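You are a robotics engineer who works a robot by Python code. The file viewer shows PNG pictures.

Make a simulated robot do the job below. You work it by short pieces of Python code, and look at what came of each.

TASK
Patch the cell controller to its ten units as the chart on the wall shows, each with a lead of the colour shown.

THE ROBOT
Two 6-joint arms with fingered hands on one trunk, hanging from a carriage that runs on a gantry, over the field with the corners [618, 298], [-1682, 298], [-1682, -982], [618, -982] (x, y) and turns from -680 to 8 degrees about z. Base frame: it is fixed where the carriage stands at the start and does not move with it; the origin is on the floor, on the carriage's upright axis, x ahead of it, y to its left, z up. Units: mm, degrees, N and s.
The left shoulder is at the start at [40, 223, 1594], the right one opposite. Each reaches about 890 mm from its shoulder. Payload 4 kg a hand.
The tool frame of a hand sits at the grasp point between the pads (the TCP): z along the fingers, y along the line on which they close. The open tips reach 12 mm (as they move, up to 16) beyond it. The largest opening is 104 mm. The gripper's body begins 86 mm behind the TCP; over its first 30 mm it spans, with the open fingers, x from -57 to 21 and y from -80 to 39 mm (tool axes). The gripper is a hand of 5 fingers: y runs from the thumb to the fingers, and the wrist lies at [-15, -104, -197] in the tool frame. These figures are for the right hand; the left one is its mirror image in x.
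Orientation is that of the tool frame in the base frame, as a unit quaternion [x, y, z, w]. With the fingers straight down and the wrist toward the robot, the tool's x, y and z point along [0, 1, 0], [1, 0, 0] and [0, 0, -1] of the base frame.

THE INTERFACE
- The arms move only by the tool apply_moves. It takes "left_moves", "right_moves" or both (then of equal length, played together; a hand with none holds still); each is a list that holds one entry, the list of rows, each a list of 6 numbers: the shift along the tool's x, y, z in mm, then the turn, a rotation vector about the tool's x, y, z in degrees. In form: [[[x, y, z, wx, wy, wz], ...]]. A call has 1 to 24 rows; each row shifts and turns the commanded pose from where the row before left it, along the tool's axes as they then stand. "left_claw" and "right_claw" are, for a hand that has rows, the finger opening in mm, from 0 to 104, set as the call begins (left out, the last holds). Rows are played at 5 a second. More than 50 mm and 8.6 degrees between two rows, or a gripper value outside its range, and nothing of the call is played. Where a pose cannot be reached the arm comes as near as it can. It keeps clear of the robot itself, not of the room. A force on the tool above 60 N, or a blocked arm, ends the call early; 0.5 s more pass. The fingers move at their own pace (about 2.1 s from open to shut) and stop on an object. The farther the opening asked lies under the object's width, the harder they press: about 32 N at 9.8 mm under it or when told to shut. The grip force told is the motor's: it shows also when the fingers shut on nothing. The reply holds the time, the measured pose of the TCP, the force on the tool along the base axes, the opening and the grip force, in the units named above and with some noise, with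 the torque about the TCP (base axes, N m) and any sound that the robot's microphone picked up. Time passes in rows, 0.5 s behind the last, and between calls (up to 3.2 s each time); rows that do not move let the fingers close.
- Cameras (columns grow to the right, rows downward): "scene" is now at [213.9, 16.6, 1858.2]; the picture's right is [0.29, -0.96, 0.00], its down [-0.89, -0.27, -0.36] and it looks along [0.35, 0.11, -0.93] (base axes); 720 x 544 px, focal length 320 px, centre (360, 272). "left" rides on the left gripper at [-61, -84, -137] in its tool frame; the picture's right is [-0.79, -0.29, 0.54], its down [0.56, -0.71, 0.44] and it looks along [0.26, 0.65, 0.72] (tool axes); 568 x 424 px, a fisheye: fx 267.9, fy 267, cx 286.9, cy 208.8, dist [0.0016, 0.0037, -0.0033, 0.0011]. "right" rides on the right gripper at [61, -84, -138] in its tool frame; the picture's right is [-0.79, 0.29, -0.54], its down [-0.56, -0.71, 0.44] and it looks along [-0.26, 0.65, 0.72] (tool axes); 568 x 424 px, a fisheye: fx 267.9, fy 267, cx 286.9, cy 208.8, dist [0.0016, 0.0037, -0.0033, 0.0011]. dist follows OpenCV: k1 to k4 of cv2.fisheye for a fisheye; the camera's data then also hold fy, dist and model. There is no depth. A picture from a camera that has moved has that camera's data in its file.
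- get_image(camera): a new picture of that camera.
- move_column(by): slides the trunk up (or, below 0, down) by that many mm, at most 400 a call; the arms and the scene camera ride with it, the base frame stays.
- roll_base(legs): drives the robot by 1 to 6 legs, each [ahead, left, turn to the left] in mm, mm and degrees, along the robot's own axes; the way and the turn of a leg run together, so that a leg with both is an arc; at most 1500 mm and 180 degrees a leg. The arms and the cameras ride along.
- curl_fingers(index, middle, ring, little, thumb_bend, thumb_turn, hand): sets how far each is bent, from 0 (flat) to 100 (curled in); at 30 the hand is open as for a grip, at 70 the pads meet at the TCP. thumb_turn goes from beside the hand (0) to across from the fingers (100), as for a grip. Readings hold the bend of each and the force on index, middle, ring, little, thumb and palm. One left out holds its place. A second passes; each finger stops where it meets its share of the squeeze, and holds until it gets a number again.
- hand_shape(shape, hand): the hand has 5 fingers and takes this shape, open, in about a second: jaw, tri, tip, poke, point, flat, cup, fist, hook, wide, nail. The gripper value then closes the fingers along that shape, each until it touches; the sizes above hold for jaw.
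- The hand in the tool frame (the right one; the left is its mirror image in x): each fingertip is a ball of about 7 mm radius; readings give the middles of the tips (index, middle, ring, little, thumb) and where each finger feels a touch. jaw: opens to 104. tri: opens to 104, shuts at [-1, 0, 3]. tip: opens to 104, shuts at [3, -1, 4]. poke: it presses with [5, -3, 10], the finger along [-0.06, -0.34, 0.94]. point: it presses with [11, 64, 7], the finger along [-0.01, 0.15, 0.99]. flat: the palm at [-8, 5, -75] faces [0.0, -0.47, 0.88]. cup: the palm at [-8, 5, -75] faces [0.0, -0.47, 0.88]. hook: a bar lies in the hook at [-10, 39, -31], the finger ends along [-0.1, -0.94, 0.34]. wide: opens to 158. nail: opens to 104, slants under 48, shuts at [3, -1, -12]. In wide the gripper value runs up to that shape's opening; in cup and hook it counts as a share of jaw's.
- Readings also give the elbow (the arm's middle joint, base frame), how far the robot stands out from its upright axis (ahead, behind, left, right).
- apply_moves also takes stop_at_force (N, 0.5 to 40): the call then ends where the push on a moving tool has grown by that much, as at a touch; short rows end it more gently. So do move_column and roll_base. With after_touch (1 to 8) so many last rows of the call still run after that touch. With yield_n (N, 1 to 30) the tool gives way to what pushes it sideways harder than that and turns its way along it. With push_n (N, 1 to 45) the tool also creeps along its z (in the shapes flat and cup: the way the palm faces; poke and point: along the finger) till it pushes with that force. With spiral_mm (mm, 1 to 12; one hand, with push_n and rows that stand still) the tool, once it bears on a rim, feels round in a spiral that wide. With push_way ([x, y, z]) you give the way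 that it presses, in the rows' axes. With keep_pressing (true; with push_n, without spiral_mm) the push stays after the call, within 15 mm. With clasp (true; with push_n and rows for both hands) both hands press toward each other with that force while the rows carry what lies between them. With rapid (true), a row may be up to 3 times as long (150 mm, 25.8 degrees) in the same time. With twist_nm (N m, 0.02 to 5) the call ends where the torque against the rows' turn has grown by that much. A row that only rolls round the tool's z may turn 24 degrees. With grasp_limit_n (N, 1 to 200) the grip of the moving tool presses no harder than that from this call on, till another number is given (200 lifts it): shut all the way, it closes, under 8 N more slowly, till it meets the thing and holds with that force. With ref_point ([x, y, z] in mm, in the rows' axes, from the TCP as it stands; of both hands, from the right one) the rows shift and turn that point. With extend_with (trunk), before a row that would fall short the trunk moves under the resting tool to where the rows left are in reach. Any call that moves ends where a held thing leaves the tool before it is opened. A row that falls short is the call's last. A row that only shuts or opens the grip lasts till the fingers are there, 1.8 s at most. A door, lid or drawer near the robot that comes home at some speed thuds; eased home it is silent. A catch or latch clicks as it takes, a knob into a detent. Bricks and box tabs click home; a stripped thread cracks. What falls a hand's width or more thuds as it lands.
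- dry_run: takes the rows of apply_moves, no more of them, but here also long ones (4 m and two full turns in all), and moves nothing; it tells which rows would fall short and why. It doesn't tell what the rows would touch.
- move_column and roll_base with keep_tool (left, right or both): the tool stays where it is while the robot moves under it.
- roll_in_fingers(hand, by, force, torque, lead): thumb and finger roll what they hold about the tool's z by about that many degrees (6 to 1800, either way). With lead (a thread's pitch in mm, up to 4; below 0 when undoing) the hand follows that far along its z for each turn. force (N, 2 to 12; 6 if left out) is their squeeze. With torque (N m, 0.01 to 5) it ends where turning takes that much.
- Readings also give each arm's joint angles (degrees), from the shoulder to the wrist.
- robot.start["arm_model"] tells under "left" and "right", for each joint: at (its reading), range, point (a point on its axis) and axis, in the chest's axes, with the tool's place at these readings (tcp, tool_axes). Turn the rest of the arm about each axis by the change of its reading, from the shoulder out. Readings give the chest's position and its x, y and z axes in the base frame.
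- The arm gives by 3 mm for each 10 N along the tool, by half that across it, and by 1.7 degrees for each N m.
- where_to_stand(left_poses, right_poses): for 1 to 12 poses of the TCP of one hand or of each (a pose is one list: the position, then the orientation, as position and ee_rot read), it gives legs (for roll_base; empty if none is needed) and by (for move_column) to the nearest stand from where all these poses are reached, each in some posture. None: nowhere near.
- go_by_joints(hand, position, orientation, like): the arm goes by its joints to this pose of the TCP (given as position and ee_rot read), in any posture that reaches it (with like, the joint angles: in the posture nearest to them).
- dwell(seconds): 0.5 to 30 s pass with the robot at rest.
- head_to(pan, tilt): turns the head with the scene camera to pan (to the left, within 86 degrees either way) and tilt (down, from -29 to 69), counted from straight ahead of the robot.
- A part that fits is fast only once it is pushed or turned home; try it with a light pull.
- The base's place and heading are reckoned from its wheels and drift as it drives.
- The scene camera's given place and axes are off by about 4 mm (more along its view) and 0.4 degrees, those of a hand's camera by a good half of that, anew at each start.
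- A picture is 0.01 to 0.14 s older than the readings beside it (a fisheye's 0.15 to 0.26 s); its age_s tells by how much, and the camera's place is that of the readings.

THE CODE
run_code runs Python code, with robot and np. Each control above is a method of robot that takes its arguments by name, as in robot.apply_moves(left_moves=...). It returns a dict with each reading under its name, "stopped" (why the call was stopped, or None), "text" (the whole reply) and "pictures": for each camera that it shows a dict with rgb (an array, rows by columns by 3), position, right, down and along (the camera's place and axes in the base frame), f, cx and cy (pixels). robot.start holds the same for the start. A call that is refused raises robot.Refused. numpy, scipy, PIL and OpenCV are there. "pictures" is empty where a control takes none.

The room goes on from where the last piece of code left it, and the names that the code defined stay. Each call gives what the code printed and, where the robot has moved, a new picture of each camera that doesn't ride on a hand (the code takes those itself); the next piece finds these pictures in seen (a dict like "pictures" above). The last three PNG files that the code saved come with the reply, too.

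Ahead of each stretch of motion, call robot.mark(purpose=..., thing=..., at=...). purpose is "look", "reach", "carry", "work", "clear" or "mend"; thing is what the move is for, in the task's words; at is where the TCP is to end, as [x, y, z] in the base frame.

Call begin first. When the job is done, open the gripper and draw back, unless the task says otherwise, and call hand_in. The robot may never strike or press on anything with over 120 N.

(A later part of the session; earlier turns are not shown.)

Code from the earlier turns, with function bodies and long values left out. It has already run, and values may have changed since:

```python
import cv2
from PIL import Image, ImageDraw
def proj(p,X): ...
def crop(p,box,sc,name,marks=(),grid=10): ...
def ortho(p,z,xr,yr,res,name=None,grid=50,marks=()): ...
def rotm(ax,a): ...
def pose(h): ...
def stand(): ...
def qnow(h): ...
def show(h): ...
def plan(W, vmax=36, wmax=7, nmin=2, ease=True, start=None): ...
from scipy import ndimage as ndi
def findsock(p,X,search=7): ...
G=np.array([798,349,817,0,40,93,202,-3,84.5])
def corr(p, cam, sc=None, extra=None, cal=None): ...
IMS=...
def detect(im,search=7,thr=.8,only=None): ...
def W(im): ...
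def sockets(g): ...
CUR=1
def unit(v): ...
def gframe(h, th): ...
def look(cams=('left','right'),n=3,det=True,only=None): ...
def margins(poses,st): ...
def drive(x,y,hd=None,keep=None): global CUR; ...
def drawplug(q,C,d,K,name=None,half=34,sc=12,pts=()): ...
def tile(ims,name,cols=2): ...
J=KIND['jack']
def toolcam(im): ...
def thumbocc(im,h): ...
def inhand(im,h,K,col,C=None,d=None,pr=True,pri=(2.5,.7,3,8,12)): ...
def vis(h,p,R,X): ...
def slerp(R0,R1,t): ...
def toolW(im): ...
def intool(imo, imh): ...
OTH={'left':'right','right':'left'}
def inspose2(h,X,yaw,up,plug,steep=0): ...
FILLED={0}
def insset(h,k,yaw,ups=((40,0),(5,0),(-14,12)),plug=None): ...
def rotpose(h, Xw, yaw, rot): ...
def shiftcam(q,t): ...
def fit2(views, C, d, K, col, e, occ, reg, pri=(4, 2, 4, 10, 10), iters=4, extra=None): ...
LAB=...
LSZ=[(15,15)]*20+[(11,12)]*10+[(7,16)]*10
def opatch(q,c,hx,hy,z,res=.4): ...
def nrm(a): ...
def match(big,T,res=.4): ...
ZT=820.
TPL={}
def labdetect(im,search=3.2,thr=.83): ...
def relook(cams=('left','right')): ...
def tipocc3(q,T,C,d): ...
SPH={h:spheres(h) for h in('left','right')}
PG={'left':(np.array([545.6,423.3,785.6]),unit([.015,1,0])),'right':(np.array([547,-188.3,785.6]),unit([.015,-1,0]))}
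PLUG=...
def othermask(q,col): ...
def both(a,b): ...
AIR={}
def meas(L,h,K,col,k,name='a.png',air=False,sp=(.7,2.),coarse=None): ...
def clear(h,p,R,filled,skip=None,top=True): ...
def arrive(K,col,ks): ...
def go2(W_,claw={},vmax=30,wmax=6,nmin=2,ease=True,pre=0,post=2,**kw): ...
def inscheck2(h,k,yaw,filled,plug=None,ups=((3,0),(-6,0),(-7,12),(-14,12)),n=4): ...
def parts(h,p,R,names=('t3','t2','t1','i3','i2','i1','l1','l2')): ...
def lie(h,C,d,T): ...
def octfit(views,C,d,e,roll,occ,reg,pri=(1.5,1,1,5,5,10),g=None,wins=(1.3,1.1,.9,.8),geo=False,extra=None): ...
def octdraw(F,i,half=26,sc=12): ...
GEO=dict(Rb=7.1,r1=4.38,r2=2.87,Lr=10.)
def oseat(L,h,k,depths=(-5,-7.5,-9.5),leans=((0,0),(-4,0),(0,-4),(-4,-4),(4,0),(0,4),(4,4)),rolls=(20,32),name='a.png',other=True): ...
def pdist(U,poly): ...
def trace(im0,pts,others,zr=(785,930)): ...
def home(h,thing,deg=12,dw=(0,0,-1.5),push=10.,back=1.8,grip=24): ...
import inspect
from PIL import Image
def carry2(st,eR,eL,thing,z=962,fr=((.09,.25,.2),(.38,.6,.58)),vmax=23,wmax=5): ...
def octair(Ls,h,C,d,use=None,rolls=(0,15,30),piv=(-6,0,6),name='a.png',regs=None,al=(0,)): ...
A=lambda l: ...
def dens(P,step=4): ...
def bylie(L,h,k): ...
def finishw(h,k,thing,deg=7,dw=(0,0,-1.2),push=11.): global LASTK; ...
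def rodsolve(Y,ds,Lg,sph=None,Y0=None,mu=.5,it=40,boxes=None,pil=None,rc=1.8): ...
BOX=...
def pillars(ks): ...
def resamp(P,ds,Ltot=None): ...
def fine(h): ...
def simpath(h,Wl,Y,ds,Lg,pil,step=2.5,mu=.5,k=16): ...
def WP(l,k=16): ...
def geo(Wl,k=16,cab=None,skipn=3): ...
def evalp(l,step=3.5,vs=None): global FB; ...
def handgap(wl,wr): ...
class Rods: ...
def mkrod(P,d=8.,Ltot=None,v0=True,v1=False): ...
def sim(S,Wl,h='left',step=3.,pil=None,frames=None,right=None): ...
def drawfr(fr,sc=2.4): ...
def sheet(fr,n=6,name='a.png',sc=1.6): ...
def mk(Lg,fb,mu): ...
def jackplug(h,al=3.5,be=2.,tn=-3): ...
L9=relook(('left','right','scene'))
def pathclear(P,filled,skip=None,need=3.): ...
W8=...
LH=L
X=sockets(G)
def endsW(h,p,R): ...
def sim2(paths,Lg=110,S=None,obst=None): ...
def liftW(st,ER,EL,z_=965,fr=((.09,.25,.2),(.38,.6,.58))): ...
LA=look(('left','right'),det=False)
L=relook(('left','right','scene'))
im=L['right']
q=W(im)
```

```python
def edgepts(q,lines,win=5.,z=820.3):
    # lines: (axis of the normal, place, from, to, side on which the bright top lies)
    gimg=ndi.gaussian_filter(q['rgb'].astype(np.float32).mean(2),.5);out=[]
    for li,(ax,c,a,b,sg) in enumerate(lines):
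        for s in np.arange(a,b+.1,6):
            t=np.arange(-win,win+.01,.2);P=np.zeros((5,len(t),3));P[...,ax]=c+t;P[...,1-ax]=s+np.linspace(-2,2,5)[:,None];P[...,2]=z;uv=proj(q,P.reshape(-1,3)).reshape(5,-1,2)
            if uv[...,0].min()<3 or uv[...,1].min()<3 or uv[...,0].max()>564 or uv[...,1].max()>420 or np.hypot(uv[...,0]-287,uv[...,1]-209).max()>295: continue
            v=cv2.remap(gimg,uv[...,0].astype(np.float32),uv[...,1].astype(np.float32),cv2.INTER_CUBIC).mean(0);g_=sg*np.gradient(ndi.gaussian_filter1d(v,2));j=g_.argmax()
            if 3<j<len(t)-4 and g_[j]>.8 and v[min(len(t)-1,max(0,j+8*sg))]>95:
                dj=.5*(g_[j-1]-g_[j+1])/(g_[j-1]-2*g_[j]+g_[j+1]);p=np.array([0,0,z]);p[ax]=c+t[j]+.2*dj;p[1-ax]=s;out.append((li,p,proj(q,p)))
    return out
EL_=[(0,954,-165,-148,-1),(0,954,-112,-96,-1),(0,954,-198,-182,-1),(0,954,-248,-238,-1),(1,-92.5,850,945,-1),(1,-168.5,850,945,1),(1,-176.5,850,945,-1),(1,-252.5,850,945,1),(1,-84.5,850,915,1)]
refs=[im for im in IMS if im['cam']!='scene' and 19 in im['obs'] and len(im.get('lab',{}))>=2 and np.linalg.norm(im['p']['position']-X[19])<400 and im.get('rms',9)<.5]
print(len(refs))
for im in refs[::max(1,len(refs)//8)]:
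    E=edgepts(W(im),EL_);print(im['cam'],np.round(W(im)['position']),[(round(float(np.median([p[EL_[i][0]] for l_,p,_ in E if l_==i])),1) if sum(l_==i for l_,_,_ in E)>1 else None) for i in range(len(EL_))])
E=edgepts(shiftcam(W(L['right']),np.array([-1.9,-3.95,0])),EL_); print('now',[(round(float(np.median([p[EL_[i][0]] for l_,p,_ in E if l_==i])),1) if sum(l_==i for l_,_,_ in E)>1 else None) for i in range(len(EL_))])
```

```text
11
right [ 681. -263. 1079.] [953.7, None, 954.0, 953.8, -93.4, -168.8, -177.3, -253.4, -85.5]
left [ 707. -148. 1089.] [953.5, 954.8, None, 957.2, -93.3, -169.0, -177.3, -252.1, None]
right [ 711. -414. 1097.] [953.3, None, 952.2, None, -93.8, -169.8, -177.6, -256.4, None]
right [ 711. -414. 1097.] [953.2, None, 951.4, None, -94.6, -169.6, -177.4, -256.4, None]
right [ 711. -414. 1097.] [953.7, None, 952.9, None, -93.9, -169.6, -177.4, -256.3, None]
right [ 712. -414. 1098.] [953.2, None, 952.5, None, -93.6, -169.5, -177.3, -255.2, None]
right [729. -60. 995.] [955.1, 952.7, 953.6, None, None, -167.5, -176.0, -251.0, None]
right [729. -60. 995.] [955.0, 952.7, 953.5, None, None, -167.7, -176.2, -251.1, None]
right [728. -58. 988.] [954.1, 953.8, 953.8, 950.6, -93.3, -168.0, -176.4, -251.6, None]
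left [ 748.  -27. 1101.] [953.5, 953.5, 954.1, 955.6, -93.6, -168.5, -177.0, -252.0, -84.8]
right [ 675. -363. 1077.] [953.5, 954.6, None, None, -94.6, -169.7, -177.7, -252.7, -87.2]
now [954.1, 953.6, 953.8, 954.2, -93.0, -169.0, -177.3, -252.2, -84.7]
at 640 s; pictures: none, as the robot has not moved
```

```python
BIAS={'right':np.array([-1.9,-3.95,0]),'left':np.zeros(3)}
_look0=look
def look(cams=('left','right'),n=3,det=True,only=None):
    out=_look0(cams,n,False,only)
    for c,im in out.items():
        if c in BIAS: im['p']=dict(im['p']);im['p']['position']=im['p']['position']+BIAS[c]
        if det: detect(im,5,.85,only)
    return out
IMS[:]=[im for im in IMS if not(im['st']==CUR and im['cam']=='right')]
L=relook(('left','right','scene'));LB=L
def meas3(L,h,K,col,k,name='a.png',rego=1.0,rown=.25,eo=.6,pri=(3,2,3,8,8),keep=True,other=True,ext=None):
    p,R=toolW(L[h]);Lt=15+K['Lp'];t,d=PLUG[h];C=t-Lt*d;o=OTH[h];T=L[h]['tips'][h][[0,4]];m=T.mean(0);c,a,e=gframe(h,46);n=2 if other else 1
    vo=intool(L[o],L[h]);oc=[both(thumbocc(L[h],h),othermask(L[h]['p'],col))]+([both(tipocc3(vo,T,C,d),othermask(L[o]['p'],col))] if other else [])
    def ex(Cc,dc):
        Ct=R.T@(Cc-p);dt=R.T@dc;oo=m-Ct;oo-=(oo@dt)*dt;return np.r_[(oo@e)/eo,[] if ext is None else ext(Cc,dc)]
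    F=fit2([W(L[h]),W(L[o])][:n],p+R@C,R@d,K,col,R@e,oc,[rown,rego][:n],pri=pri,extra=ex,iters=5)
    Xs=sockets(G)[k];tip=F['C']+Lt*F['d'];Ct=R.T@(F['C']-F['nu'][0,:3]-p);dt=R.T@F['d']
    print(h,'tip-socket',tip-Xs,'sd',F['sd'],'lean',np.degrees(F['d'][:2]),'|',lie(h,Ct,dt,T),'rms %.2f'%F['rms'],[len(x) for x in F['E']],'nu',np.round(F['nu'][-1],1),'| last lie',p+R@t-Xs)
    if keep: PLUG[h]=(Ct+Lt*dt,dt);AIR[h]=PLUG[h];AIR[h+'im']=L[h]
    I=[drawplug(F['cams'][i],F['C'],F['d'],K,half=(30,20)[i],sc=(11,16)[i],pts=list(F['E'][i])+([proj(F['cams'][i],Xs)] if i else [])) for i in range(n)]
    if name: tile(I,name)
    return tip-Xs,F['d']
print(L['right']['lab'].keys(),L['left']['obs'].keys(),L['left']['lab'].keys())
t_,d_=PLUG['right'];PLUG['right']=(t_+3*d_+A([1.5,0,-1.5])*0,d_)
for _ in range(3): meas3(L,'right',J,'g',19,rego=1.5)
print(findsock(W(L['left']),X[19],7),proj(W(L['left']),X[19]))
```

```text
[(1, 7, 0.32, [-0.14, 0.05, 0.06]), (0, 2, 0.04, [-0.01, -0.0, -0.0]), (1, 0, 0.23, [0.12, 0.07, 0.0])]
dict_keys([16, 17]) dict_keys([19]) dict_keys([23, 24, 27, 14, 15, 37, 38])
right tip-socket [-36.13  15.71 111.59] sd [0.79 0.6  1.  ] lean [-5.32 -9.13] | along 4.0 below 1.7 eoff -0.8 tilt n -8.6 e 6.0 rms 0.69 [23, 32] nu [-0.7  0.6 -0.7 -0.3] | last lie [-41.03  19.35 113.23]
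right tip-socket [-35.65  15.34 110.97] sd [0.8  0.6  1.01] lean [-5.12 -9.3 ] | along 4.6 below 2.0 eoff -0.4 tilt n -8.5 e 6.2 rms 0.64 [23, 32] nu [-0.5  0.8 -1.1 -0.3] | last lie [-36.16  15.78 111.54]
right tip-socket [-35.55  15.28 110.87] sd [0.81 0.6  1.02] lean [-5.05 -9.32] | along 4.7 below 2.1 eoff -0.4 tilt n -8.5 e 6.3 rms 0.64 [23, 32] nu [-0.5  0.9 -1.1 -0.3] | last lie [-35.68  15.41 110.93]
(array([465.61, 240.53]), np.float32(0.9572498)) [465.64 240.4 ]
at 640 s; pictures: a.png
```

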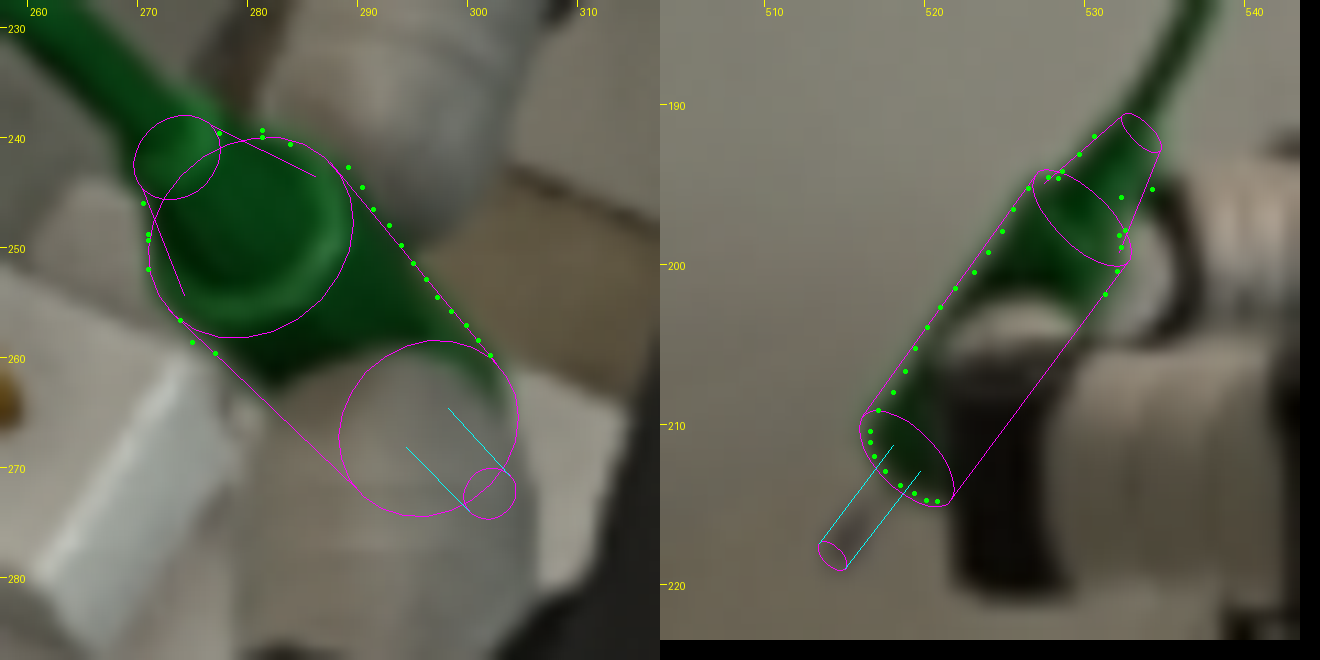

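```python
print(GEO)
I=[crop(x['p'],(258,225,318,285),11,None) for x in(LA['right'],L['right'])]+[crop(x['p'],(265,228,325,288),11,None) for x in(LA['left'],L['left'])]
I=[Image.fromarray(np.clip(255*(np.array(i)/255.)**.62,0,255).astype(np.uint8)) for i in I];tile(I,'a.png')
```

```text
{'Rb': 7.1, 'r1': 4.38, 'r2': 2.87, 'Lr': 10.0}
at 640 s; pictures: a.png
```

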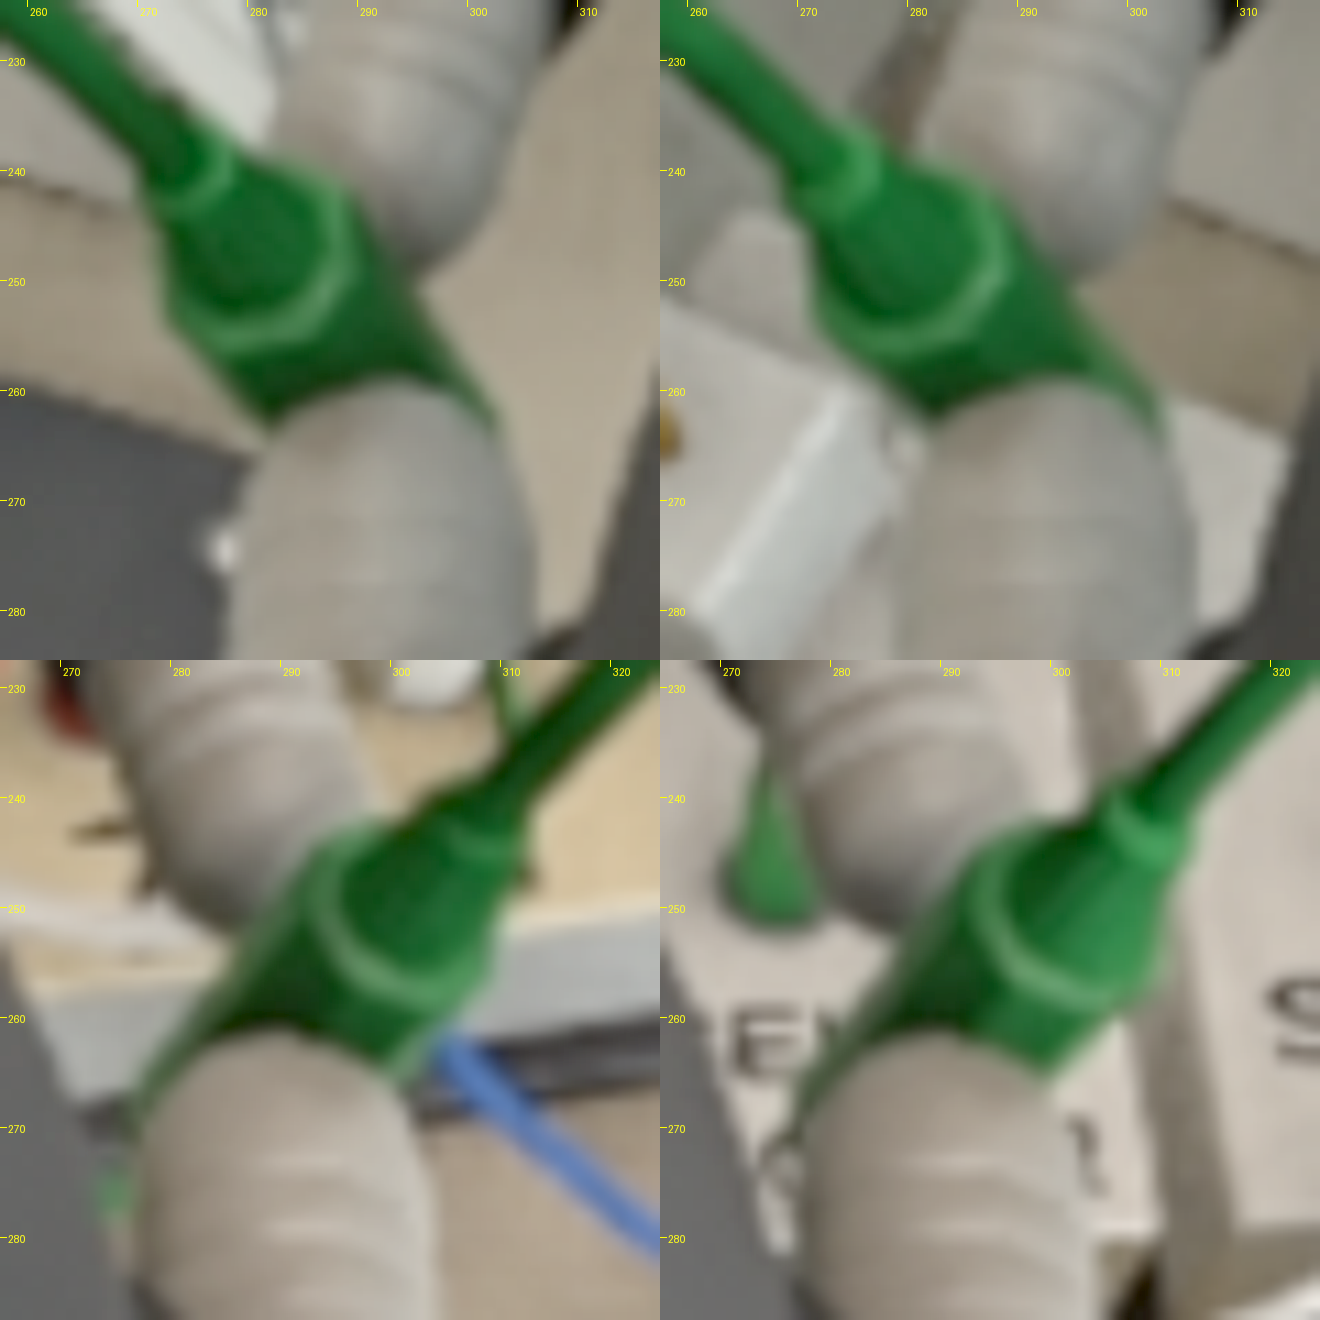

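```python
GJ=dict(Rb=5.95,r1=4.3,r2=2.7,Lr=10.);I=[]
for h in('left','right'):
    C,d=PG[h];e=np.cross([0,0,1.],d);Fs=[octfit([W(LH[h])],C,d,e,np.radians(r0),[None],[.05],pri=(1.5,1,.3,3,1.5,10),g=GJ,geo=True) for r0 in(0,11,22,33)]
    F=max(Fs,key=lambda F:F['score']);print(h,F['score'],F['geo'],np.degrees(F['roll']),F['C'],F['d']);I.append(octdraw(F,0))
tile(I,'b.png')
```

```text
left 51.77563612319428 [ 0.11 -0.04  0.35 -0.28] 24.059314601334734 [591.91 379.88 785.46] [-0.    1.   -0.03]
right 67.2960710179881 [-0.01 -0.26  0.04 -0.16] 21.850696458711983 [ 604.57 -233.02  785.58] [ 0.04 -1.   -0.01]
at 640 s; pictures: b.png
```

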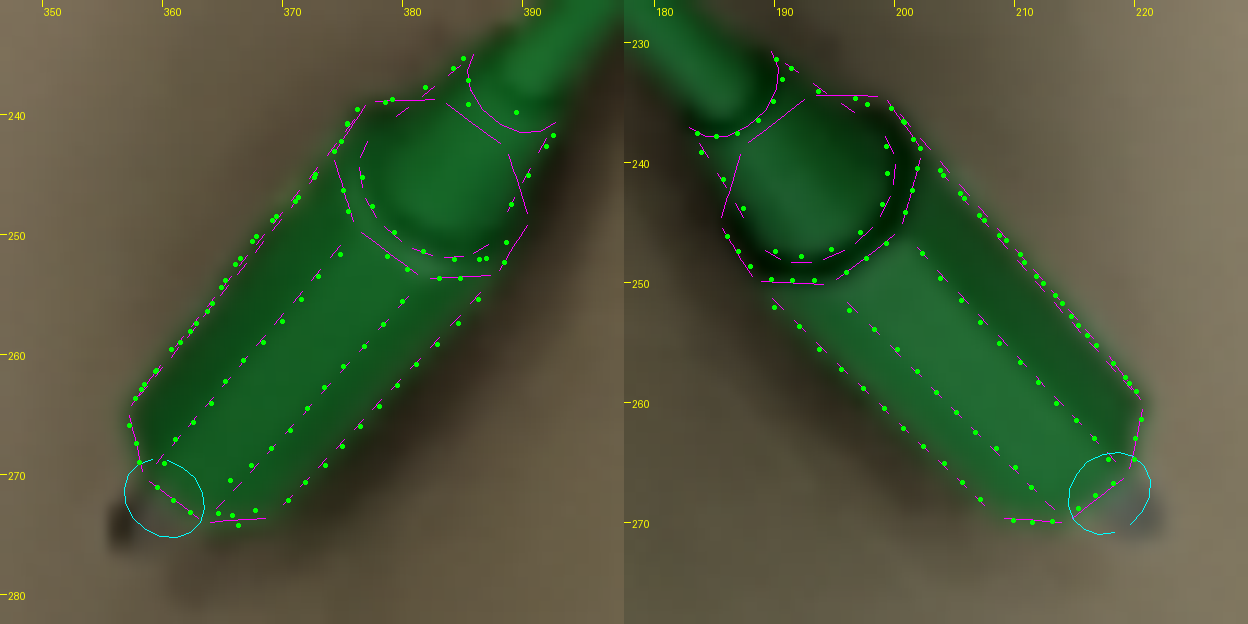

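```python
GJ=dict(Rb=6.0,r1=4.2,r2=2.85,Lr=9.9);ROLL={'left':np.radians(22),'right':np.radians(22)}
def jmeas(L,h,k,name='a.png',other=True,rego=1.0,rown=.25,eo=.7,piv=(-4,0,4),es=(0,),rolls=(-10,0,10),keep=True,pri=(2.5,1.5,2,6,6,10),ext=None,pr=True):
    p,R=toolW(L[h]);Lt=29.;t,d=PLUG[h];C=t-Lt*d;o=OTH[h];T=L[h]['tips'][h][[0,4]];m=T.mean(0);c,a,e=gframe(h,46);n=2 if other else 1;nn=unit(np.cross(d,e));pv=C-15*d
    vs=[W(L[h])]+([W(L[o])] if other else []);oc=[thumbocc(L[h],h)]+([tipocc3(intool(L[o],L[h]),T,C,d)] if other else []);rg=[rown,rego][:n]
    def ex(Cc,dc):
        Ct=R.T@(Cc-p);dt=R.T@dc;oo=m-Ct;oo-=(oo@dt)*dt;return np.r_[(oo@e)/eo,[] if ext is None else ext(Cc,dc)]
    Fs=[]
    for pa in piv:
      for ea in es:
        M=rotm(e,np.radians(pa))@rotm(nn,np.radians(ea));pv=C+((m-C)@d)*d
        for r0 in rolls: Fs.append(octfit(vs,p+R@(pv+M@(C-pv)),R@M@d,R@e,ROLL[h]+np.radians(r0),oc,rg,pri=pri,g=GJ,wins=(1.3,.9),extra=ex))
    Fs.sort(key=lambda F:-F['score']);B=Fs[0];F=octfit(vs,B['C'],B['d'],R@e,B['roll'],oc,rg,pri=pri,g=GJ,wins=(1.,.8),extra=ex)
    Xs=sockets(G)[k];tip=F['C']+Lt*F['d'];Ct=R.T@(F['C']-F['nu'][0]-p);dt=R.T@F['d']
    print(h,'tip-socket',tip-Xs,'sd',F['sd'],'lean',np.degrees(F['d'][:2]),'|',lie(h,Ct,dt,T),'roll %.0f score %.0f'%(np.degrees(F['roll']),F['score']),'nu',np.round(F['nu'][-1],1))
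    if pr: print('   last lie',p+R@t-Xs,'| runners-up',[(round(f['score']),np.round(f['C']+Lt*f['d']-Xs,1).tolist()) for f in Fs[:4]])
    if keep: PLUG[h]=(Ct+Lt*dt,dt);ROLL[h]=F['roll'];AIR[h]=PLUG[h];AIR[h+'im']=L[h]
    I=[]
    for i in range(n):
        half,sc=((26,12),(20,16))[i];im=octdraw(F,i,half,sc);q=F['cams'][i];c0=proj(q,F['C']);f=lambda P:tuple((proj(q,P)-[int(c0[0]-half),int(c0[1]-half)]+.5)*sc);dr=ImageDraw.Draw(im)
        dr.line([f(F['C']+15*F['d']),f(tip)],fill=(255,128,0));s=f(Xs);dr.ellipse([s[0]-4,s[1]-4,s[0]+4,s[1]+4],outline=(255,255,0));I.append(im)
    if name: tile(I,name)
    return tip-Xs,F['d']
jmeas(L,'right',19,es=(-4,0),rego=1.5)
print(lie('left',PLUG['left'][0]-29*PLUG['left'][1],PLUG['left'][1],L['left']['tips']['left'][[0,4]]))
jmeas(L,'left',4,name='b.png',other=False,es=(-3,0,3))
```

```text
right tip-socket [-37.25  16.72 111.56] sd [0.62 0.49 0.87] lean [-7.51 -7.47] | along 4.0 below 1.9 eoff -0.8 tilt n -10.0 e 3.6 roll 19 score 64 nu [-0.4  0.5 -1.6]
   last lie [-35.58  15.34 110.83] | runners-up [(65, [-37.4, 16.7, 111.2]), (62, [-37.1, 16.5, 111.3]), (62, [-37.0, 16.7, 111.8]), (62, [-37.0, 16.8, 111.6])]
along 3.7 below 2.9 eoff 0.9 tilt n -4.0 e 0.0
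left tip-socket [  3.02 -38.69 111.49] sd [0.71 0.63 0.96] lean [ 1.62 10.68] | along 3.0 below 3.1 eoff -0.0 tilt n -10.4 e 1.8 roll 18 score 37 nu [ 0.  0. -0.]
   last lie [  2.95 -41.96 110.64] | runners-up [(37, [2.8, -38.3, 111.1]), (29, [3.0, -39.0, 111.7]), (28, [1.3, -37.8, 109.3]), (28, [1.6, -37.9, 109.7])]
at 640 s; pictures: a.png, b.png
```

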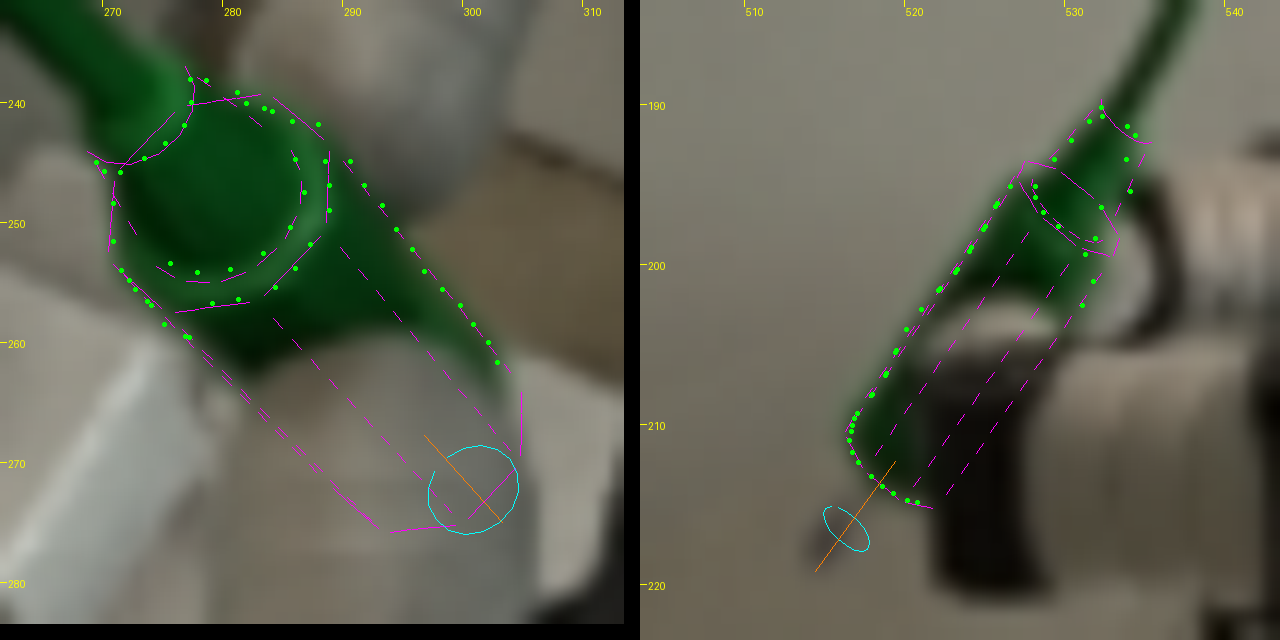

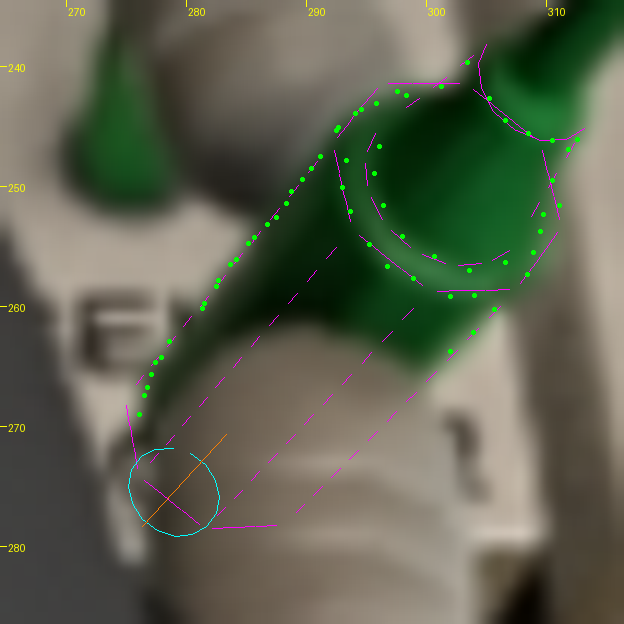

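```python
LA['right']['st'];crop(LA['right']['p'],(100,220,280,424),5,'a.png',grid=10);crop(L['left']['p'],(390,190,510,340),7,'b.png',grid=10)
W8=trace(L['left'],[(457,221),(465,214),(474,215),(483,225),(487,240),(484,256),(474,268),(460,285),(447,303)],[(LH['scene'],proj(W(LH['scene']),dens(W8[[0,1,3,4,5,6,7,8,9]],6))),(L9['right'],A([(91,22),(97,10),(104,8),(110,18),(111,45),(106,75),(96,97),(80,107),(55,110),(25,104)]))][1:]+[(L9['scene'],A([(391,207),(393,203),(397,200.5),(402,202),(409,209),(414,219),(415,229),(410,238),(400,243),(388,247),(374,249),(362,246),(345,240)]))],zr=(790,930))
for yaw in (-68,-72,-76,-80): print(yaw,inscheck2('right',19,yaw,FILLED,PLUG['right'],((3,0),(-6,0),(-7,13),(-15.5,13))),margins(insset('right',19,yaw,((90,0),(5,0),(-15,13)),PLUG['right']),stand()))
parts('right',*inspose2('right',X[19],-74,0,PLUG['right']),names=('t3','t2','t1','i3','i2','i1','m2','m3','r2','r3','l1','l2','l3','p1','p3','cam'))
```

```text
[ 887. -134.  880.] [0.4 0.6] z range 880.0 881.0
[ 889. -141.  894.] [0.1 0. ] z range 885.0 894.0
[ 885. -158.  897.] [0.2 0.1] z range 895.0 902.0
[ 873. -182.  888.] [0.5 0.3] z range 888.0 889.0
[ 857. -202.  870.] [0.6 0.5] z range 869.0 870.0
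[ 841. -211.  845.] [0.7 1.4] z range 844.0 846.0
[ 833. -203.  821.] [0.2 0.1] z range 821.0 821.0
[ 815. -176.  801.] [0.5 0. ] z range 800.0 801.0
[ 792. -137.  796.] [0.2 0.1] z range 795.0 797.0
-68 [('units', (-1.5, 'l1')), ('card', (11.8, 'p3')), ('orn19', (19.1, 'i3')), ('plug18', (40.6, 't2'))] [7.64 9.79 8.64]
-72 [('units', (0.2, 'l1')), ('card', (14.9, 'i1')), ('orn19', (20.5, 'i3')), ('plug18', (39.4, 't2'))] [6.82 9.2  7.87]
-76 [('units', (1.7, 'l1')), ('card', (17.5, 'i1')), ('orn19', (21.9, 'i3')), ('plug18', (38.4, 't2'))] [6.13 8.68 6.99]
-80 [('units', (3.2, 'l1')), ('card', (18.4, 'i1')), ('orn19', (22.7, 'i3')), ('plug18', (37.3, 't2'))] [5.56 8.26 5.98]
t3 [ 882. -207.  854.] [ 877. -186.  857.] r 9.0
t2 [ 877. -186.  857.] [ 845. -185.  883.] r 11.0
t1 [ 845. -185.  883.] [ 821. -210.  911.] r 15.0
i3 [ 889. -226.  853.] [ 891. -245.  853.] r 7.5
i2 [ 891. -245.  853.] [ 880. -266.  863.] r 8.5
i1 [ 880. -266.  863.] [ 848. -267.  889.] r 10.0
m2 [ 861. -223.  856.] [ 864. -242.  852.] r 8.5
m3 [ 847. -222.  867.] [ 861. -223.  856.] r 7.5
r2 [ 845. -223.  846.] [ 848. -242.  841.] r 8.5
r3 [ 831. -222.  857.] [ 845. -223.  846.] r 7.5
l1 [ 832. -242.  832.] [ 806. -263.  847.] r 9.5
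l2 [ 829. -223.  836.] [ 832. -242.  832.] r 8.5
l3 [ 815. -222.  847.] [ 829. -223.  836.] r 7.5
p1 [ 839. -261.  891.] [ 771. -196.  944.] r 15.0
p3 [ 801. -259.  855.] [ 746. -193.  913.] r 15.0
cam [ 812. -169.  989.] [ 789. -158. 1000.] r 24.0
at 640 s; pictures: a.png, b.png
```

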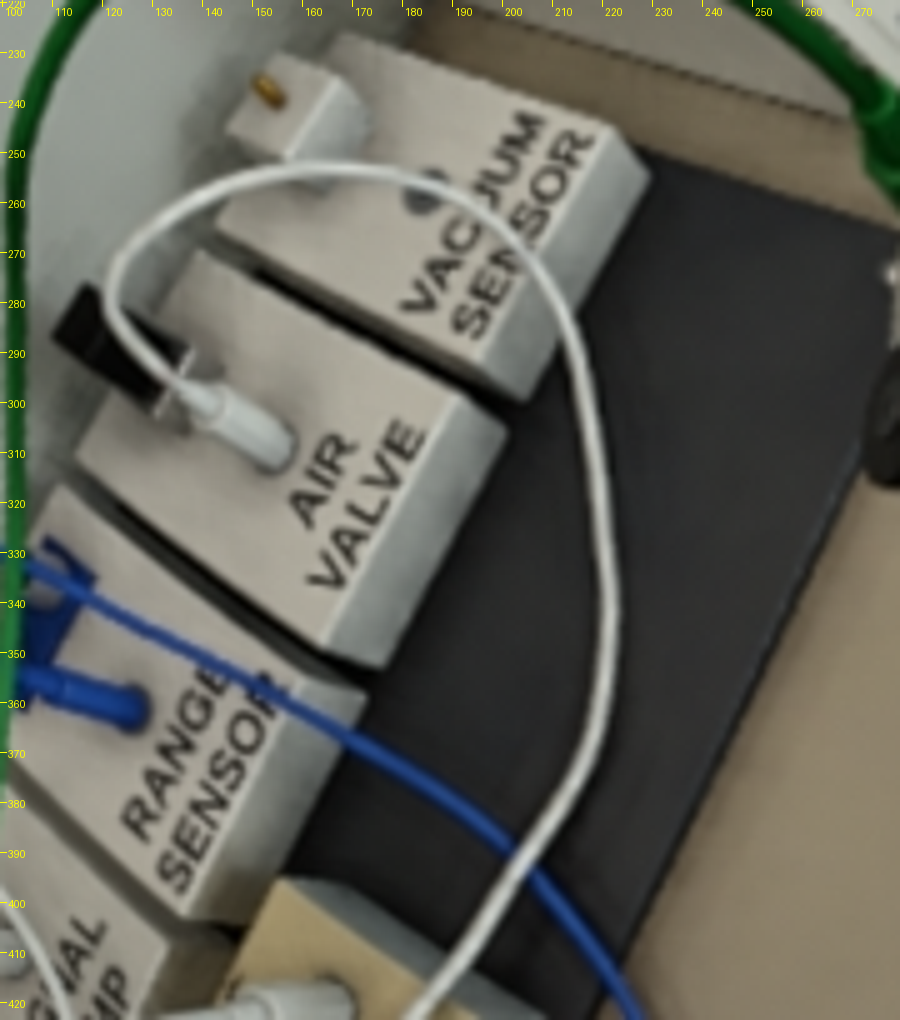

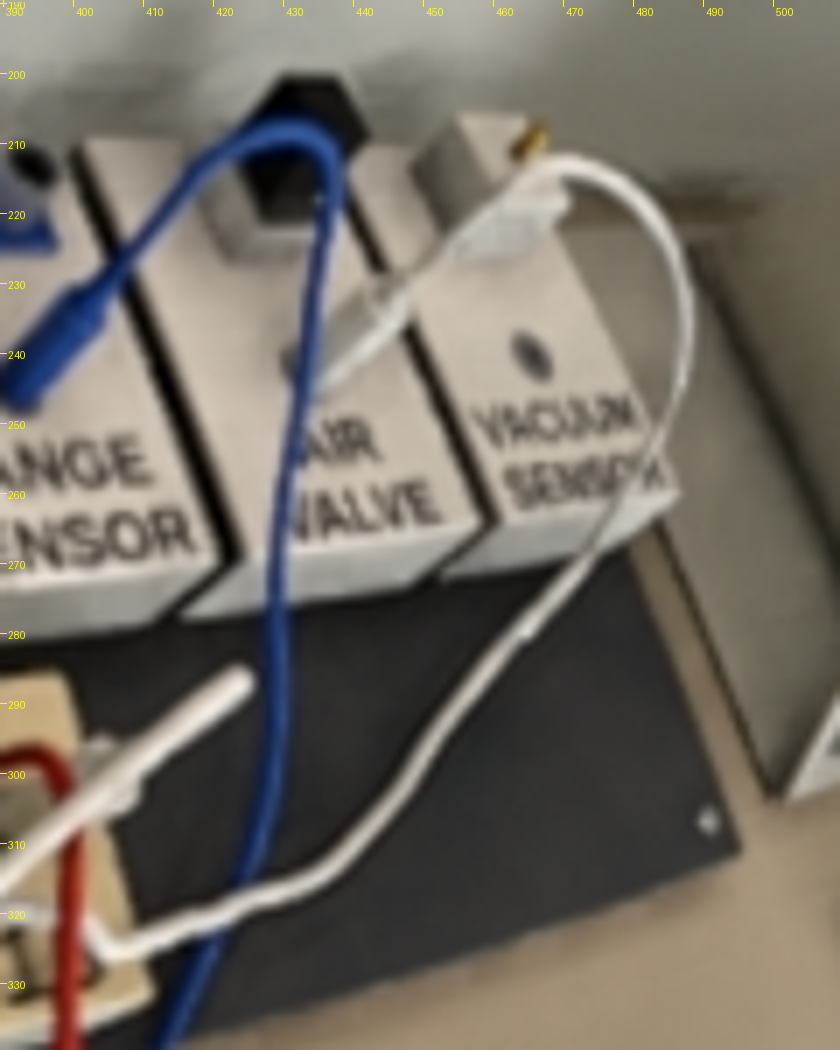

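```python
def fine(h):
    P_,Rr,N=SPH[h];Q=[];R_=[];NN=[]
    for nm in dict.fromkeys(N):
        ix=[i for i,x in enumerate(N) if x==nm];a,b=P_[ix[0]],P_[ix[-1]];m=max(2,int(np.linalg.norm(b-a)/3))
        for s in np.linspace(0,1,m): Q.append(a+(b-a)*s);R_.append(Rr[ix[0]]-1);NN.append(nm)
    t,d=PLUG[h]
    for s in np.arange(1.5,54,2.): Q.append(t-s*d);R_.append(1.75 if s<17 else 5.7 if s<42 else 3.5);NN.append('PLUG')
    return A(Q),A(R_),NN
Yw=np.ascontiguousarray(mkrod([(887,-131,852),(887,-131,861)]+[tuple(p) for p in W8]+[(772,-98,802),(762,-75,810)],7.));dw8=np.median(np.linalg.norm(np.diff(Yw,axis=0),axis=1))
PILw=pillars([17]);VW=[]
for Lg,fb,mu in((110,(0,0),.5),(110,(.8,-.5),.3),(100,(-.5,0),.8)):
    FB=fb;Y=Yw.copy()
    for _ in range(6): Y=rodsolve(Y,dw8,Lg,boxes=BOX,pil=PILw,it=60)
    Yd=dens(Y,1);print(np.round([np.linalg.norm(Yd-g,axis=1).min() for g in W8]),np.round(Y[[6,10,14,18,22]]).astype(int).tolist());VW.append((Y,Lg,fb,mu))
def aimed(h,tn=-7.5):
    t,d=PLUG[h];c,a,e=gframe(h,46);n=np.cross(a,e);n=n if n[2]>0 else -n;cur_=np.degrees(np.arcsin(d@n));return t,unit(d+n*np.radians(max(0,tn-cur_)))
def WPr(l,k=19,h='right',tn=-7.5): return [inspose2(h,X[k]+[a,b,0],yw,u,aimed(h,tn)) for a,b,u,yw in l]
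def evalw(l):
    global FB
    Wl=WPr(l);out=[]
    for Y,Lg,fb,mu in VW:
        FB=fb;Y,mp,fp,tc=simpath('right',Wl,Y.copy(),dw8,Lg,PILw,step=3,mu=mu);out.append((mp,fp,tc))
    Pp=plan({'right':Wl[1:]},8,5,ease=False,start={'right':Wl[0]})['right'];cl=min([[c for c in clear('right',p,R,FILLED) if c[0]!='units'][0] for p,R in zip(*Pp)],key=lambda t:t[1][0])
    return cl,round(float(margins([('right',*w) for w in Wl],stand()).min()),1),out
for l in ([(0,0,95,-76),(0,0,5,-76),(0,0,-7,-76)],[(12,-5,95,-78),(12,-5,30,-78),(0,0,5,-78),(0,0,-7,-78)],[(20,-6,95,-80),(18,-6,35,-80),(8,-4,14,-80),(0,0,5,-78),(0,0,-7,-78)],[(10,-8,95,-84),(10,-8,25,-84),(0,0,5,-80),(0,0,-7,-80)],[(24,-4,95,-72),(20,-4,35,-72),(8,-4,14,-76),(0,0,5,-78),(0,0,-7,-78)]):
    print(l[:3],evalw(l))
```

```text
len 336; [ 4. 10. 11. 20. 27. 30. 34. 27. 12.] [[880, -143, 889], [868, -164, 901], [851, -185, 899], [834, -201, 885], [818, -207, 864]]
[ 4.  9.  6. 10. 12. 13. 19. 17.  8.] [[883, -146, 888], [875, -169, 898], [862, -192, 893], [847, -207, 876], [831, -211, 854]]
[ 5. 12. 14. 22. 28. 32. 35. 28. 13.] [[878, -144, 888], [864, -164, 899], [846, -185, 896], [829, -201, 881], [813, -207, 860]]
[(0, 0, 95, -76), (0, 0, 5, -76), (0, 0, -7, -76)] (('card', (17.9, 'i1')), 6.2, [(39.7, 43.0, ['l2', 't1', 't2']), (27.0, 43.9, ['l2', 'l3', 't1', 't2']), (43.2, 44.2, ['l2', 'l3', 't1', 't2'])])
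[(12, -5, 95, -78), (12, -5, 30, -78), (0, 0, 5, -78)] (('card', (13.0, 'i1')), 7.5, [(51.4, 51.4, ['l3', 't1']), (39.6, 43.9, ['l2', 'l3', 't1', 't2']), (54.9, 54.9, ['l3', 't1'])])
[(20, -6, 95, -80), (18, -6, 35, -80), (8, -4, 14, -80)] (('card', (12.2, 'i1')), 7.6, [(56.9, 68.5, ['t1']), (43.2, 43.9, ['l2', 'l3', 't1', 't2']), (58.3, 66.0, ['t1'])])
[(10, -8, 95, -84), (10, -8, 25, -84), (0, 0, 5, -80)] (('card', (11.3, 'i1')), 7.0, [(52.5, 69.7, ['t1']), (39.9, 43.2, ['l2', 'l3', 't1', 't2']), (56.1, 66.2, ['t1'])])
[(24, -4, 95, -72), (20, -4, 35, -72), (8, -4, 14, -76)] (('card', (11.2, 'i1')), 7.6, [(56.7, 68.5, ['t1']), (43.0, 43.0, ['l2', 'l3', 't1', 't2']), (57.9, 66.0, ['t1'])])
at 640 s; pictures: none, as the robot has not moved
```

```python
print(np.round(pose('left')[0]),qnow('left'))
for xl,yl in((795,140),(810,150),(825,150),(810,170)):
    print((xl,yl),[(yw,rot,round(float(margins([('left',*rotpose('left',(xl,yl,950),yw,rot))],stand())[0]),1),round(vis('left',*rotpose('left',(xl,yl,950),yw,rot),X[19]+[0,0,20])[0])) for yw in(0,-12,-24) for rot in(0,12,24)])
Gc=trace(L['left'],[(330,220),(355,195),(380,170),(394,159),(400,157),(430,147),(460,136),(490,133),(515,138),(532,150),(541,168),(537,185)],[(L['scene'],A([(386,198),(393,196),(405,198),(430,199),(460,198),(490,197),(515,197),(532,200),(541,208),(543,218),(542,226)]))],zr=(930,1100))
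```

```text
[798. 135. 950.] [ 24.7 -10.1  83.4  23.4 -70.5  20.4]
(795, 140) [(0, 0, 3.1, 94), (0, 12, -1.9, 61), (0, 24, -6.9, 30), (-12, 0, 8.0, 121), (-12, 12, 2.9, 93), (-12, 24, -2.7, 69), (-24, 0, 12.4, 124), (-24, 12, 7.2, 129), (-24, 24, 1.4, 98)]
(810, 150) [(0, 0, 5.5, 87), (0, 12, 0.7, 53), (0, 24, -4.2, 21), (-12, 0, 10.4, 114), (-12, 12, 5.3, 84), (-12, 24, -0.1, 59), (-24, 0, 12.2, 129), (-24, 12, 9.7, 120), (-24, 24, 4.0, 90)]
(825, 150) [(0, 0, 6.4, 83), (0, 12, 1.8, 48), (0, 24, -2.8, 15), (-12, 0, 11.5, 109), (-12, 12, 6.6, 79), (-12, 24, 1.3, 52), (-24, 0, 9.8, 131), (-24, 12, 10.9, 114), (-24, 24, 5.4, 86)]
(810, 170) [(0, 0, 8.2, 81), (0, 12, 3.4, 46), (0, 24, -1.5, 14), (-12, 0, 13.0, 108), (-12, 12, 8.0, 78), (-12, 24, 2.5, 52), (-24, 0, 11.9, 134), (-24, 12, 12.2, 115), (-24, 24, 6.6, 84)]
[ 771.  146. 1040.] [4.5] z range 1030.0 1049.0
[ 769.  144. 1055.] [1.5] z range 1049.0 1059.0
[889.  42. 958.] [0.] z range 930.0 1068.0
[ 774.  134. 1065.] [0.] z range 1050.0 1070.0
[ 780.  127. 1061.] [0.] z range 1053.0 1072.0
[ 772.  126. 1072.] [0.] z range 1066.0 1079.0
[ 763.  130. 1083.] [0.] z range 1077.0 1085.0
[ 857.  -17. 1042.] [0.] z range 1004.0 1091.0
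[ 747.  137. 1094.] [0.2] z range 1021.0 1094.0
[ 890. -170. 1026.] [0.] z range 1026.0 1026.0
[ 868. -180. 1018.] [1.3] z range 1018.0 1019.0
[ 740.  137. 1092.] [3.8] z range 1091.0 1093.0
at 640 s; pictures: none, as the robot has not moved
```

```python
WR=WPr([(10,-3,100,-75),(15,-5,65,-78),(14,-5,33,-78),(4,-2,13,-78),(0,0,8,-78)])
EL=rotpose('left',(800,150,956),-27,8);p0,R0=pose('left')
WL=[(p0+(EL[0]-p0)*s,slerp(R0,EL[1],s)) for s in(.4,.68,.88,.97,1)]
Pc=plan({'right':WR,'left':WL},16,4,start={'right':(pose('right')[0]+BIAS['right'],pose('right')[1])});pathclear(Pc,FILLED,19,need=7)
Wp={'right':[(p-BIAS['right'],R) for p,R in WR],'left':WL}
r=go2(Wp,vmax=16,wmax=4,post=3);show('right');show('left')
L=relook(('left','right','scene'));print(L['right']['lab'].keys(),L['left']['obs'].keys())
off,dw=jmeas(L,'right',19,es=(-3,0,3),piv=(-5,0,5,10),rolls=(0,),rego=.6)
jmeas(L,'left',4,name='c.png',other=False,es=(-3,0,3),rolls=(0,))
tile([crop(L[c]['p'],(0,0,568,424),1.7,None,grid=50) for c in('left','right')],'b.png')
```

```text
clear right ('card', (13.0, 'i1'), 7)
 clear left ('plug3', (87.0, 'l1'), 1)
 chk right rows 12 err 0.0 margin 2.8 dq 6 minq6 45 [ 24.16  -5.26  48.4  -58.28 -45.12 149.77]
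 chk left rows 12 err 0.0 margin 3.7 dq 3 minq6 71 [ 36.9   -5.72  66.56  35.35 -81.36  -6.72]
t 643.2 stopped None left joints allow a turn about the tool's z of: [40.0, -100.0] | right joints allow a turn about the tool's z of: [70.0, -50.0]
right p [896.4, -213.4, 851.1] F [-0.6, -0.6, 0.1] w 6.1 gf 5.2 ff [4.6, 0.0, 0.1, 0.0, 4.8, 0.1] q [ 24.8  -5.1  47.7 -58.2 -44.9 150. ]
left p [797.2, 144.2, 944.1] F [-0.1, 0.5, -0.1] w 6.2 gf 5.6 ff [4.1, 0.0, 0.0, 0.0, 4.3, 0.0] q [ 37.1  -5.6  66.7  35.5 -81.5  -6.7]
[(1, 8, 0.38, [0.42, 0.04, -0.02]), (0, 1, 1.36, [-0.72, -0.53, 0.53]), (1, 0, 0.21, [0.07, 0.11, 0.01])]
dict_keys([17]) dict_keys([19])
right tip-socket [5.85 0.08 8.82] sd [0.83 0.65 0.7 ] lean [-1.98 -1.25] | along 3.0 below 2.6 eoff -0.8 tilt n -9.9 e 4.4 roll 18 score 46 nu [ 0.4  0.2 -0.2]
   last lie [5.43 0.74 8.18] | runners-up [(45, [5.9, 0.4, 8.9]), (45, [5.8, 0.1, 8.7]), (45, [5.9, -0.0, 8.7]), (44, [6.1, -0.1, 8.7])]
left tip-socket [ 10.91 -34.11 108.42] sd [0.57 1.17 1.12] lean [15.94  7.43] | along 0.2 below 4.2 eoff -0.3 tilt n -6.2 e 10.7 roll 29 score 30 nu [ 0. -0. -0.]
   last lie [  8.21 -28.85 106.35] | runners-up [(38, [10.9, -31.7, 107.9]), (28, [9.8, -27.4, 106.3]), (27, [9.4, -26.0, 106.6]), (26, [9.7, -24.1, 105.7])]
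at 643 s; pictures: scene, a.png, c.png, b.png
```

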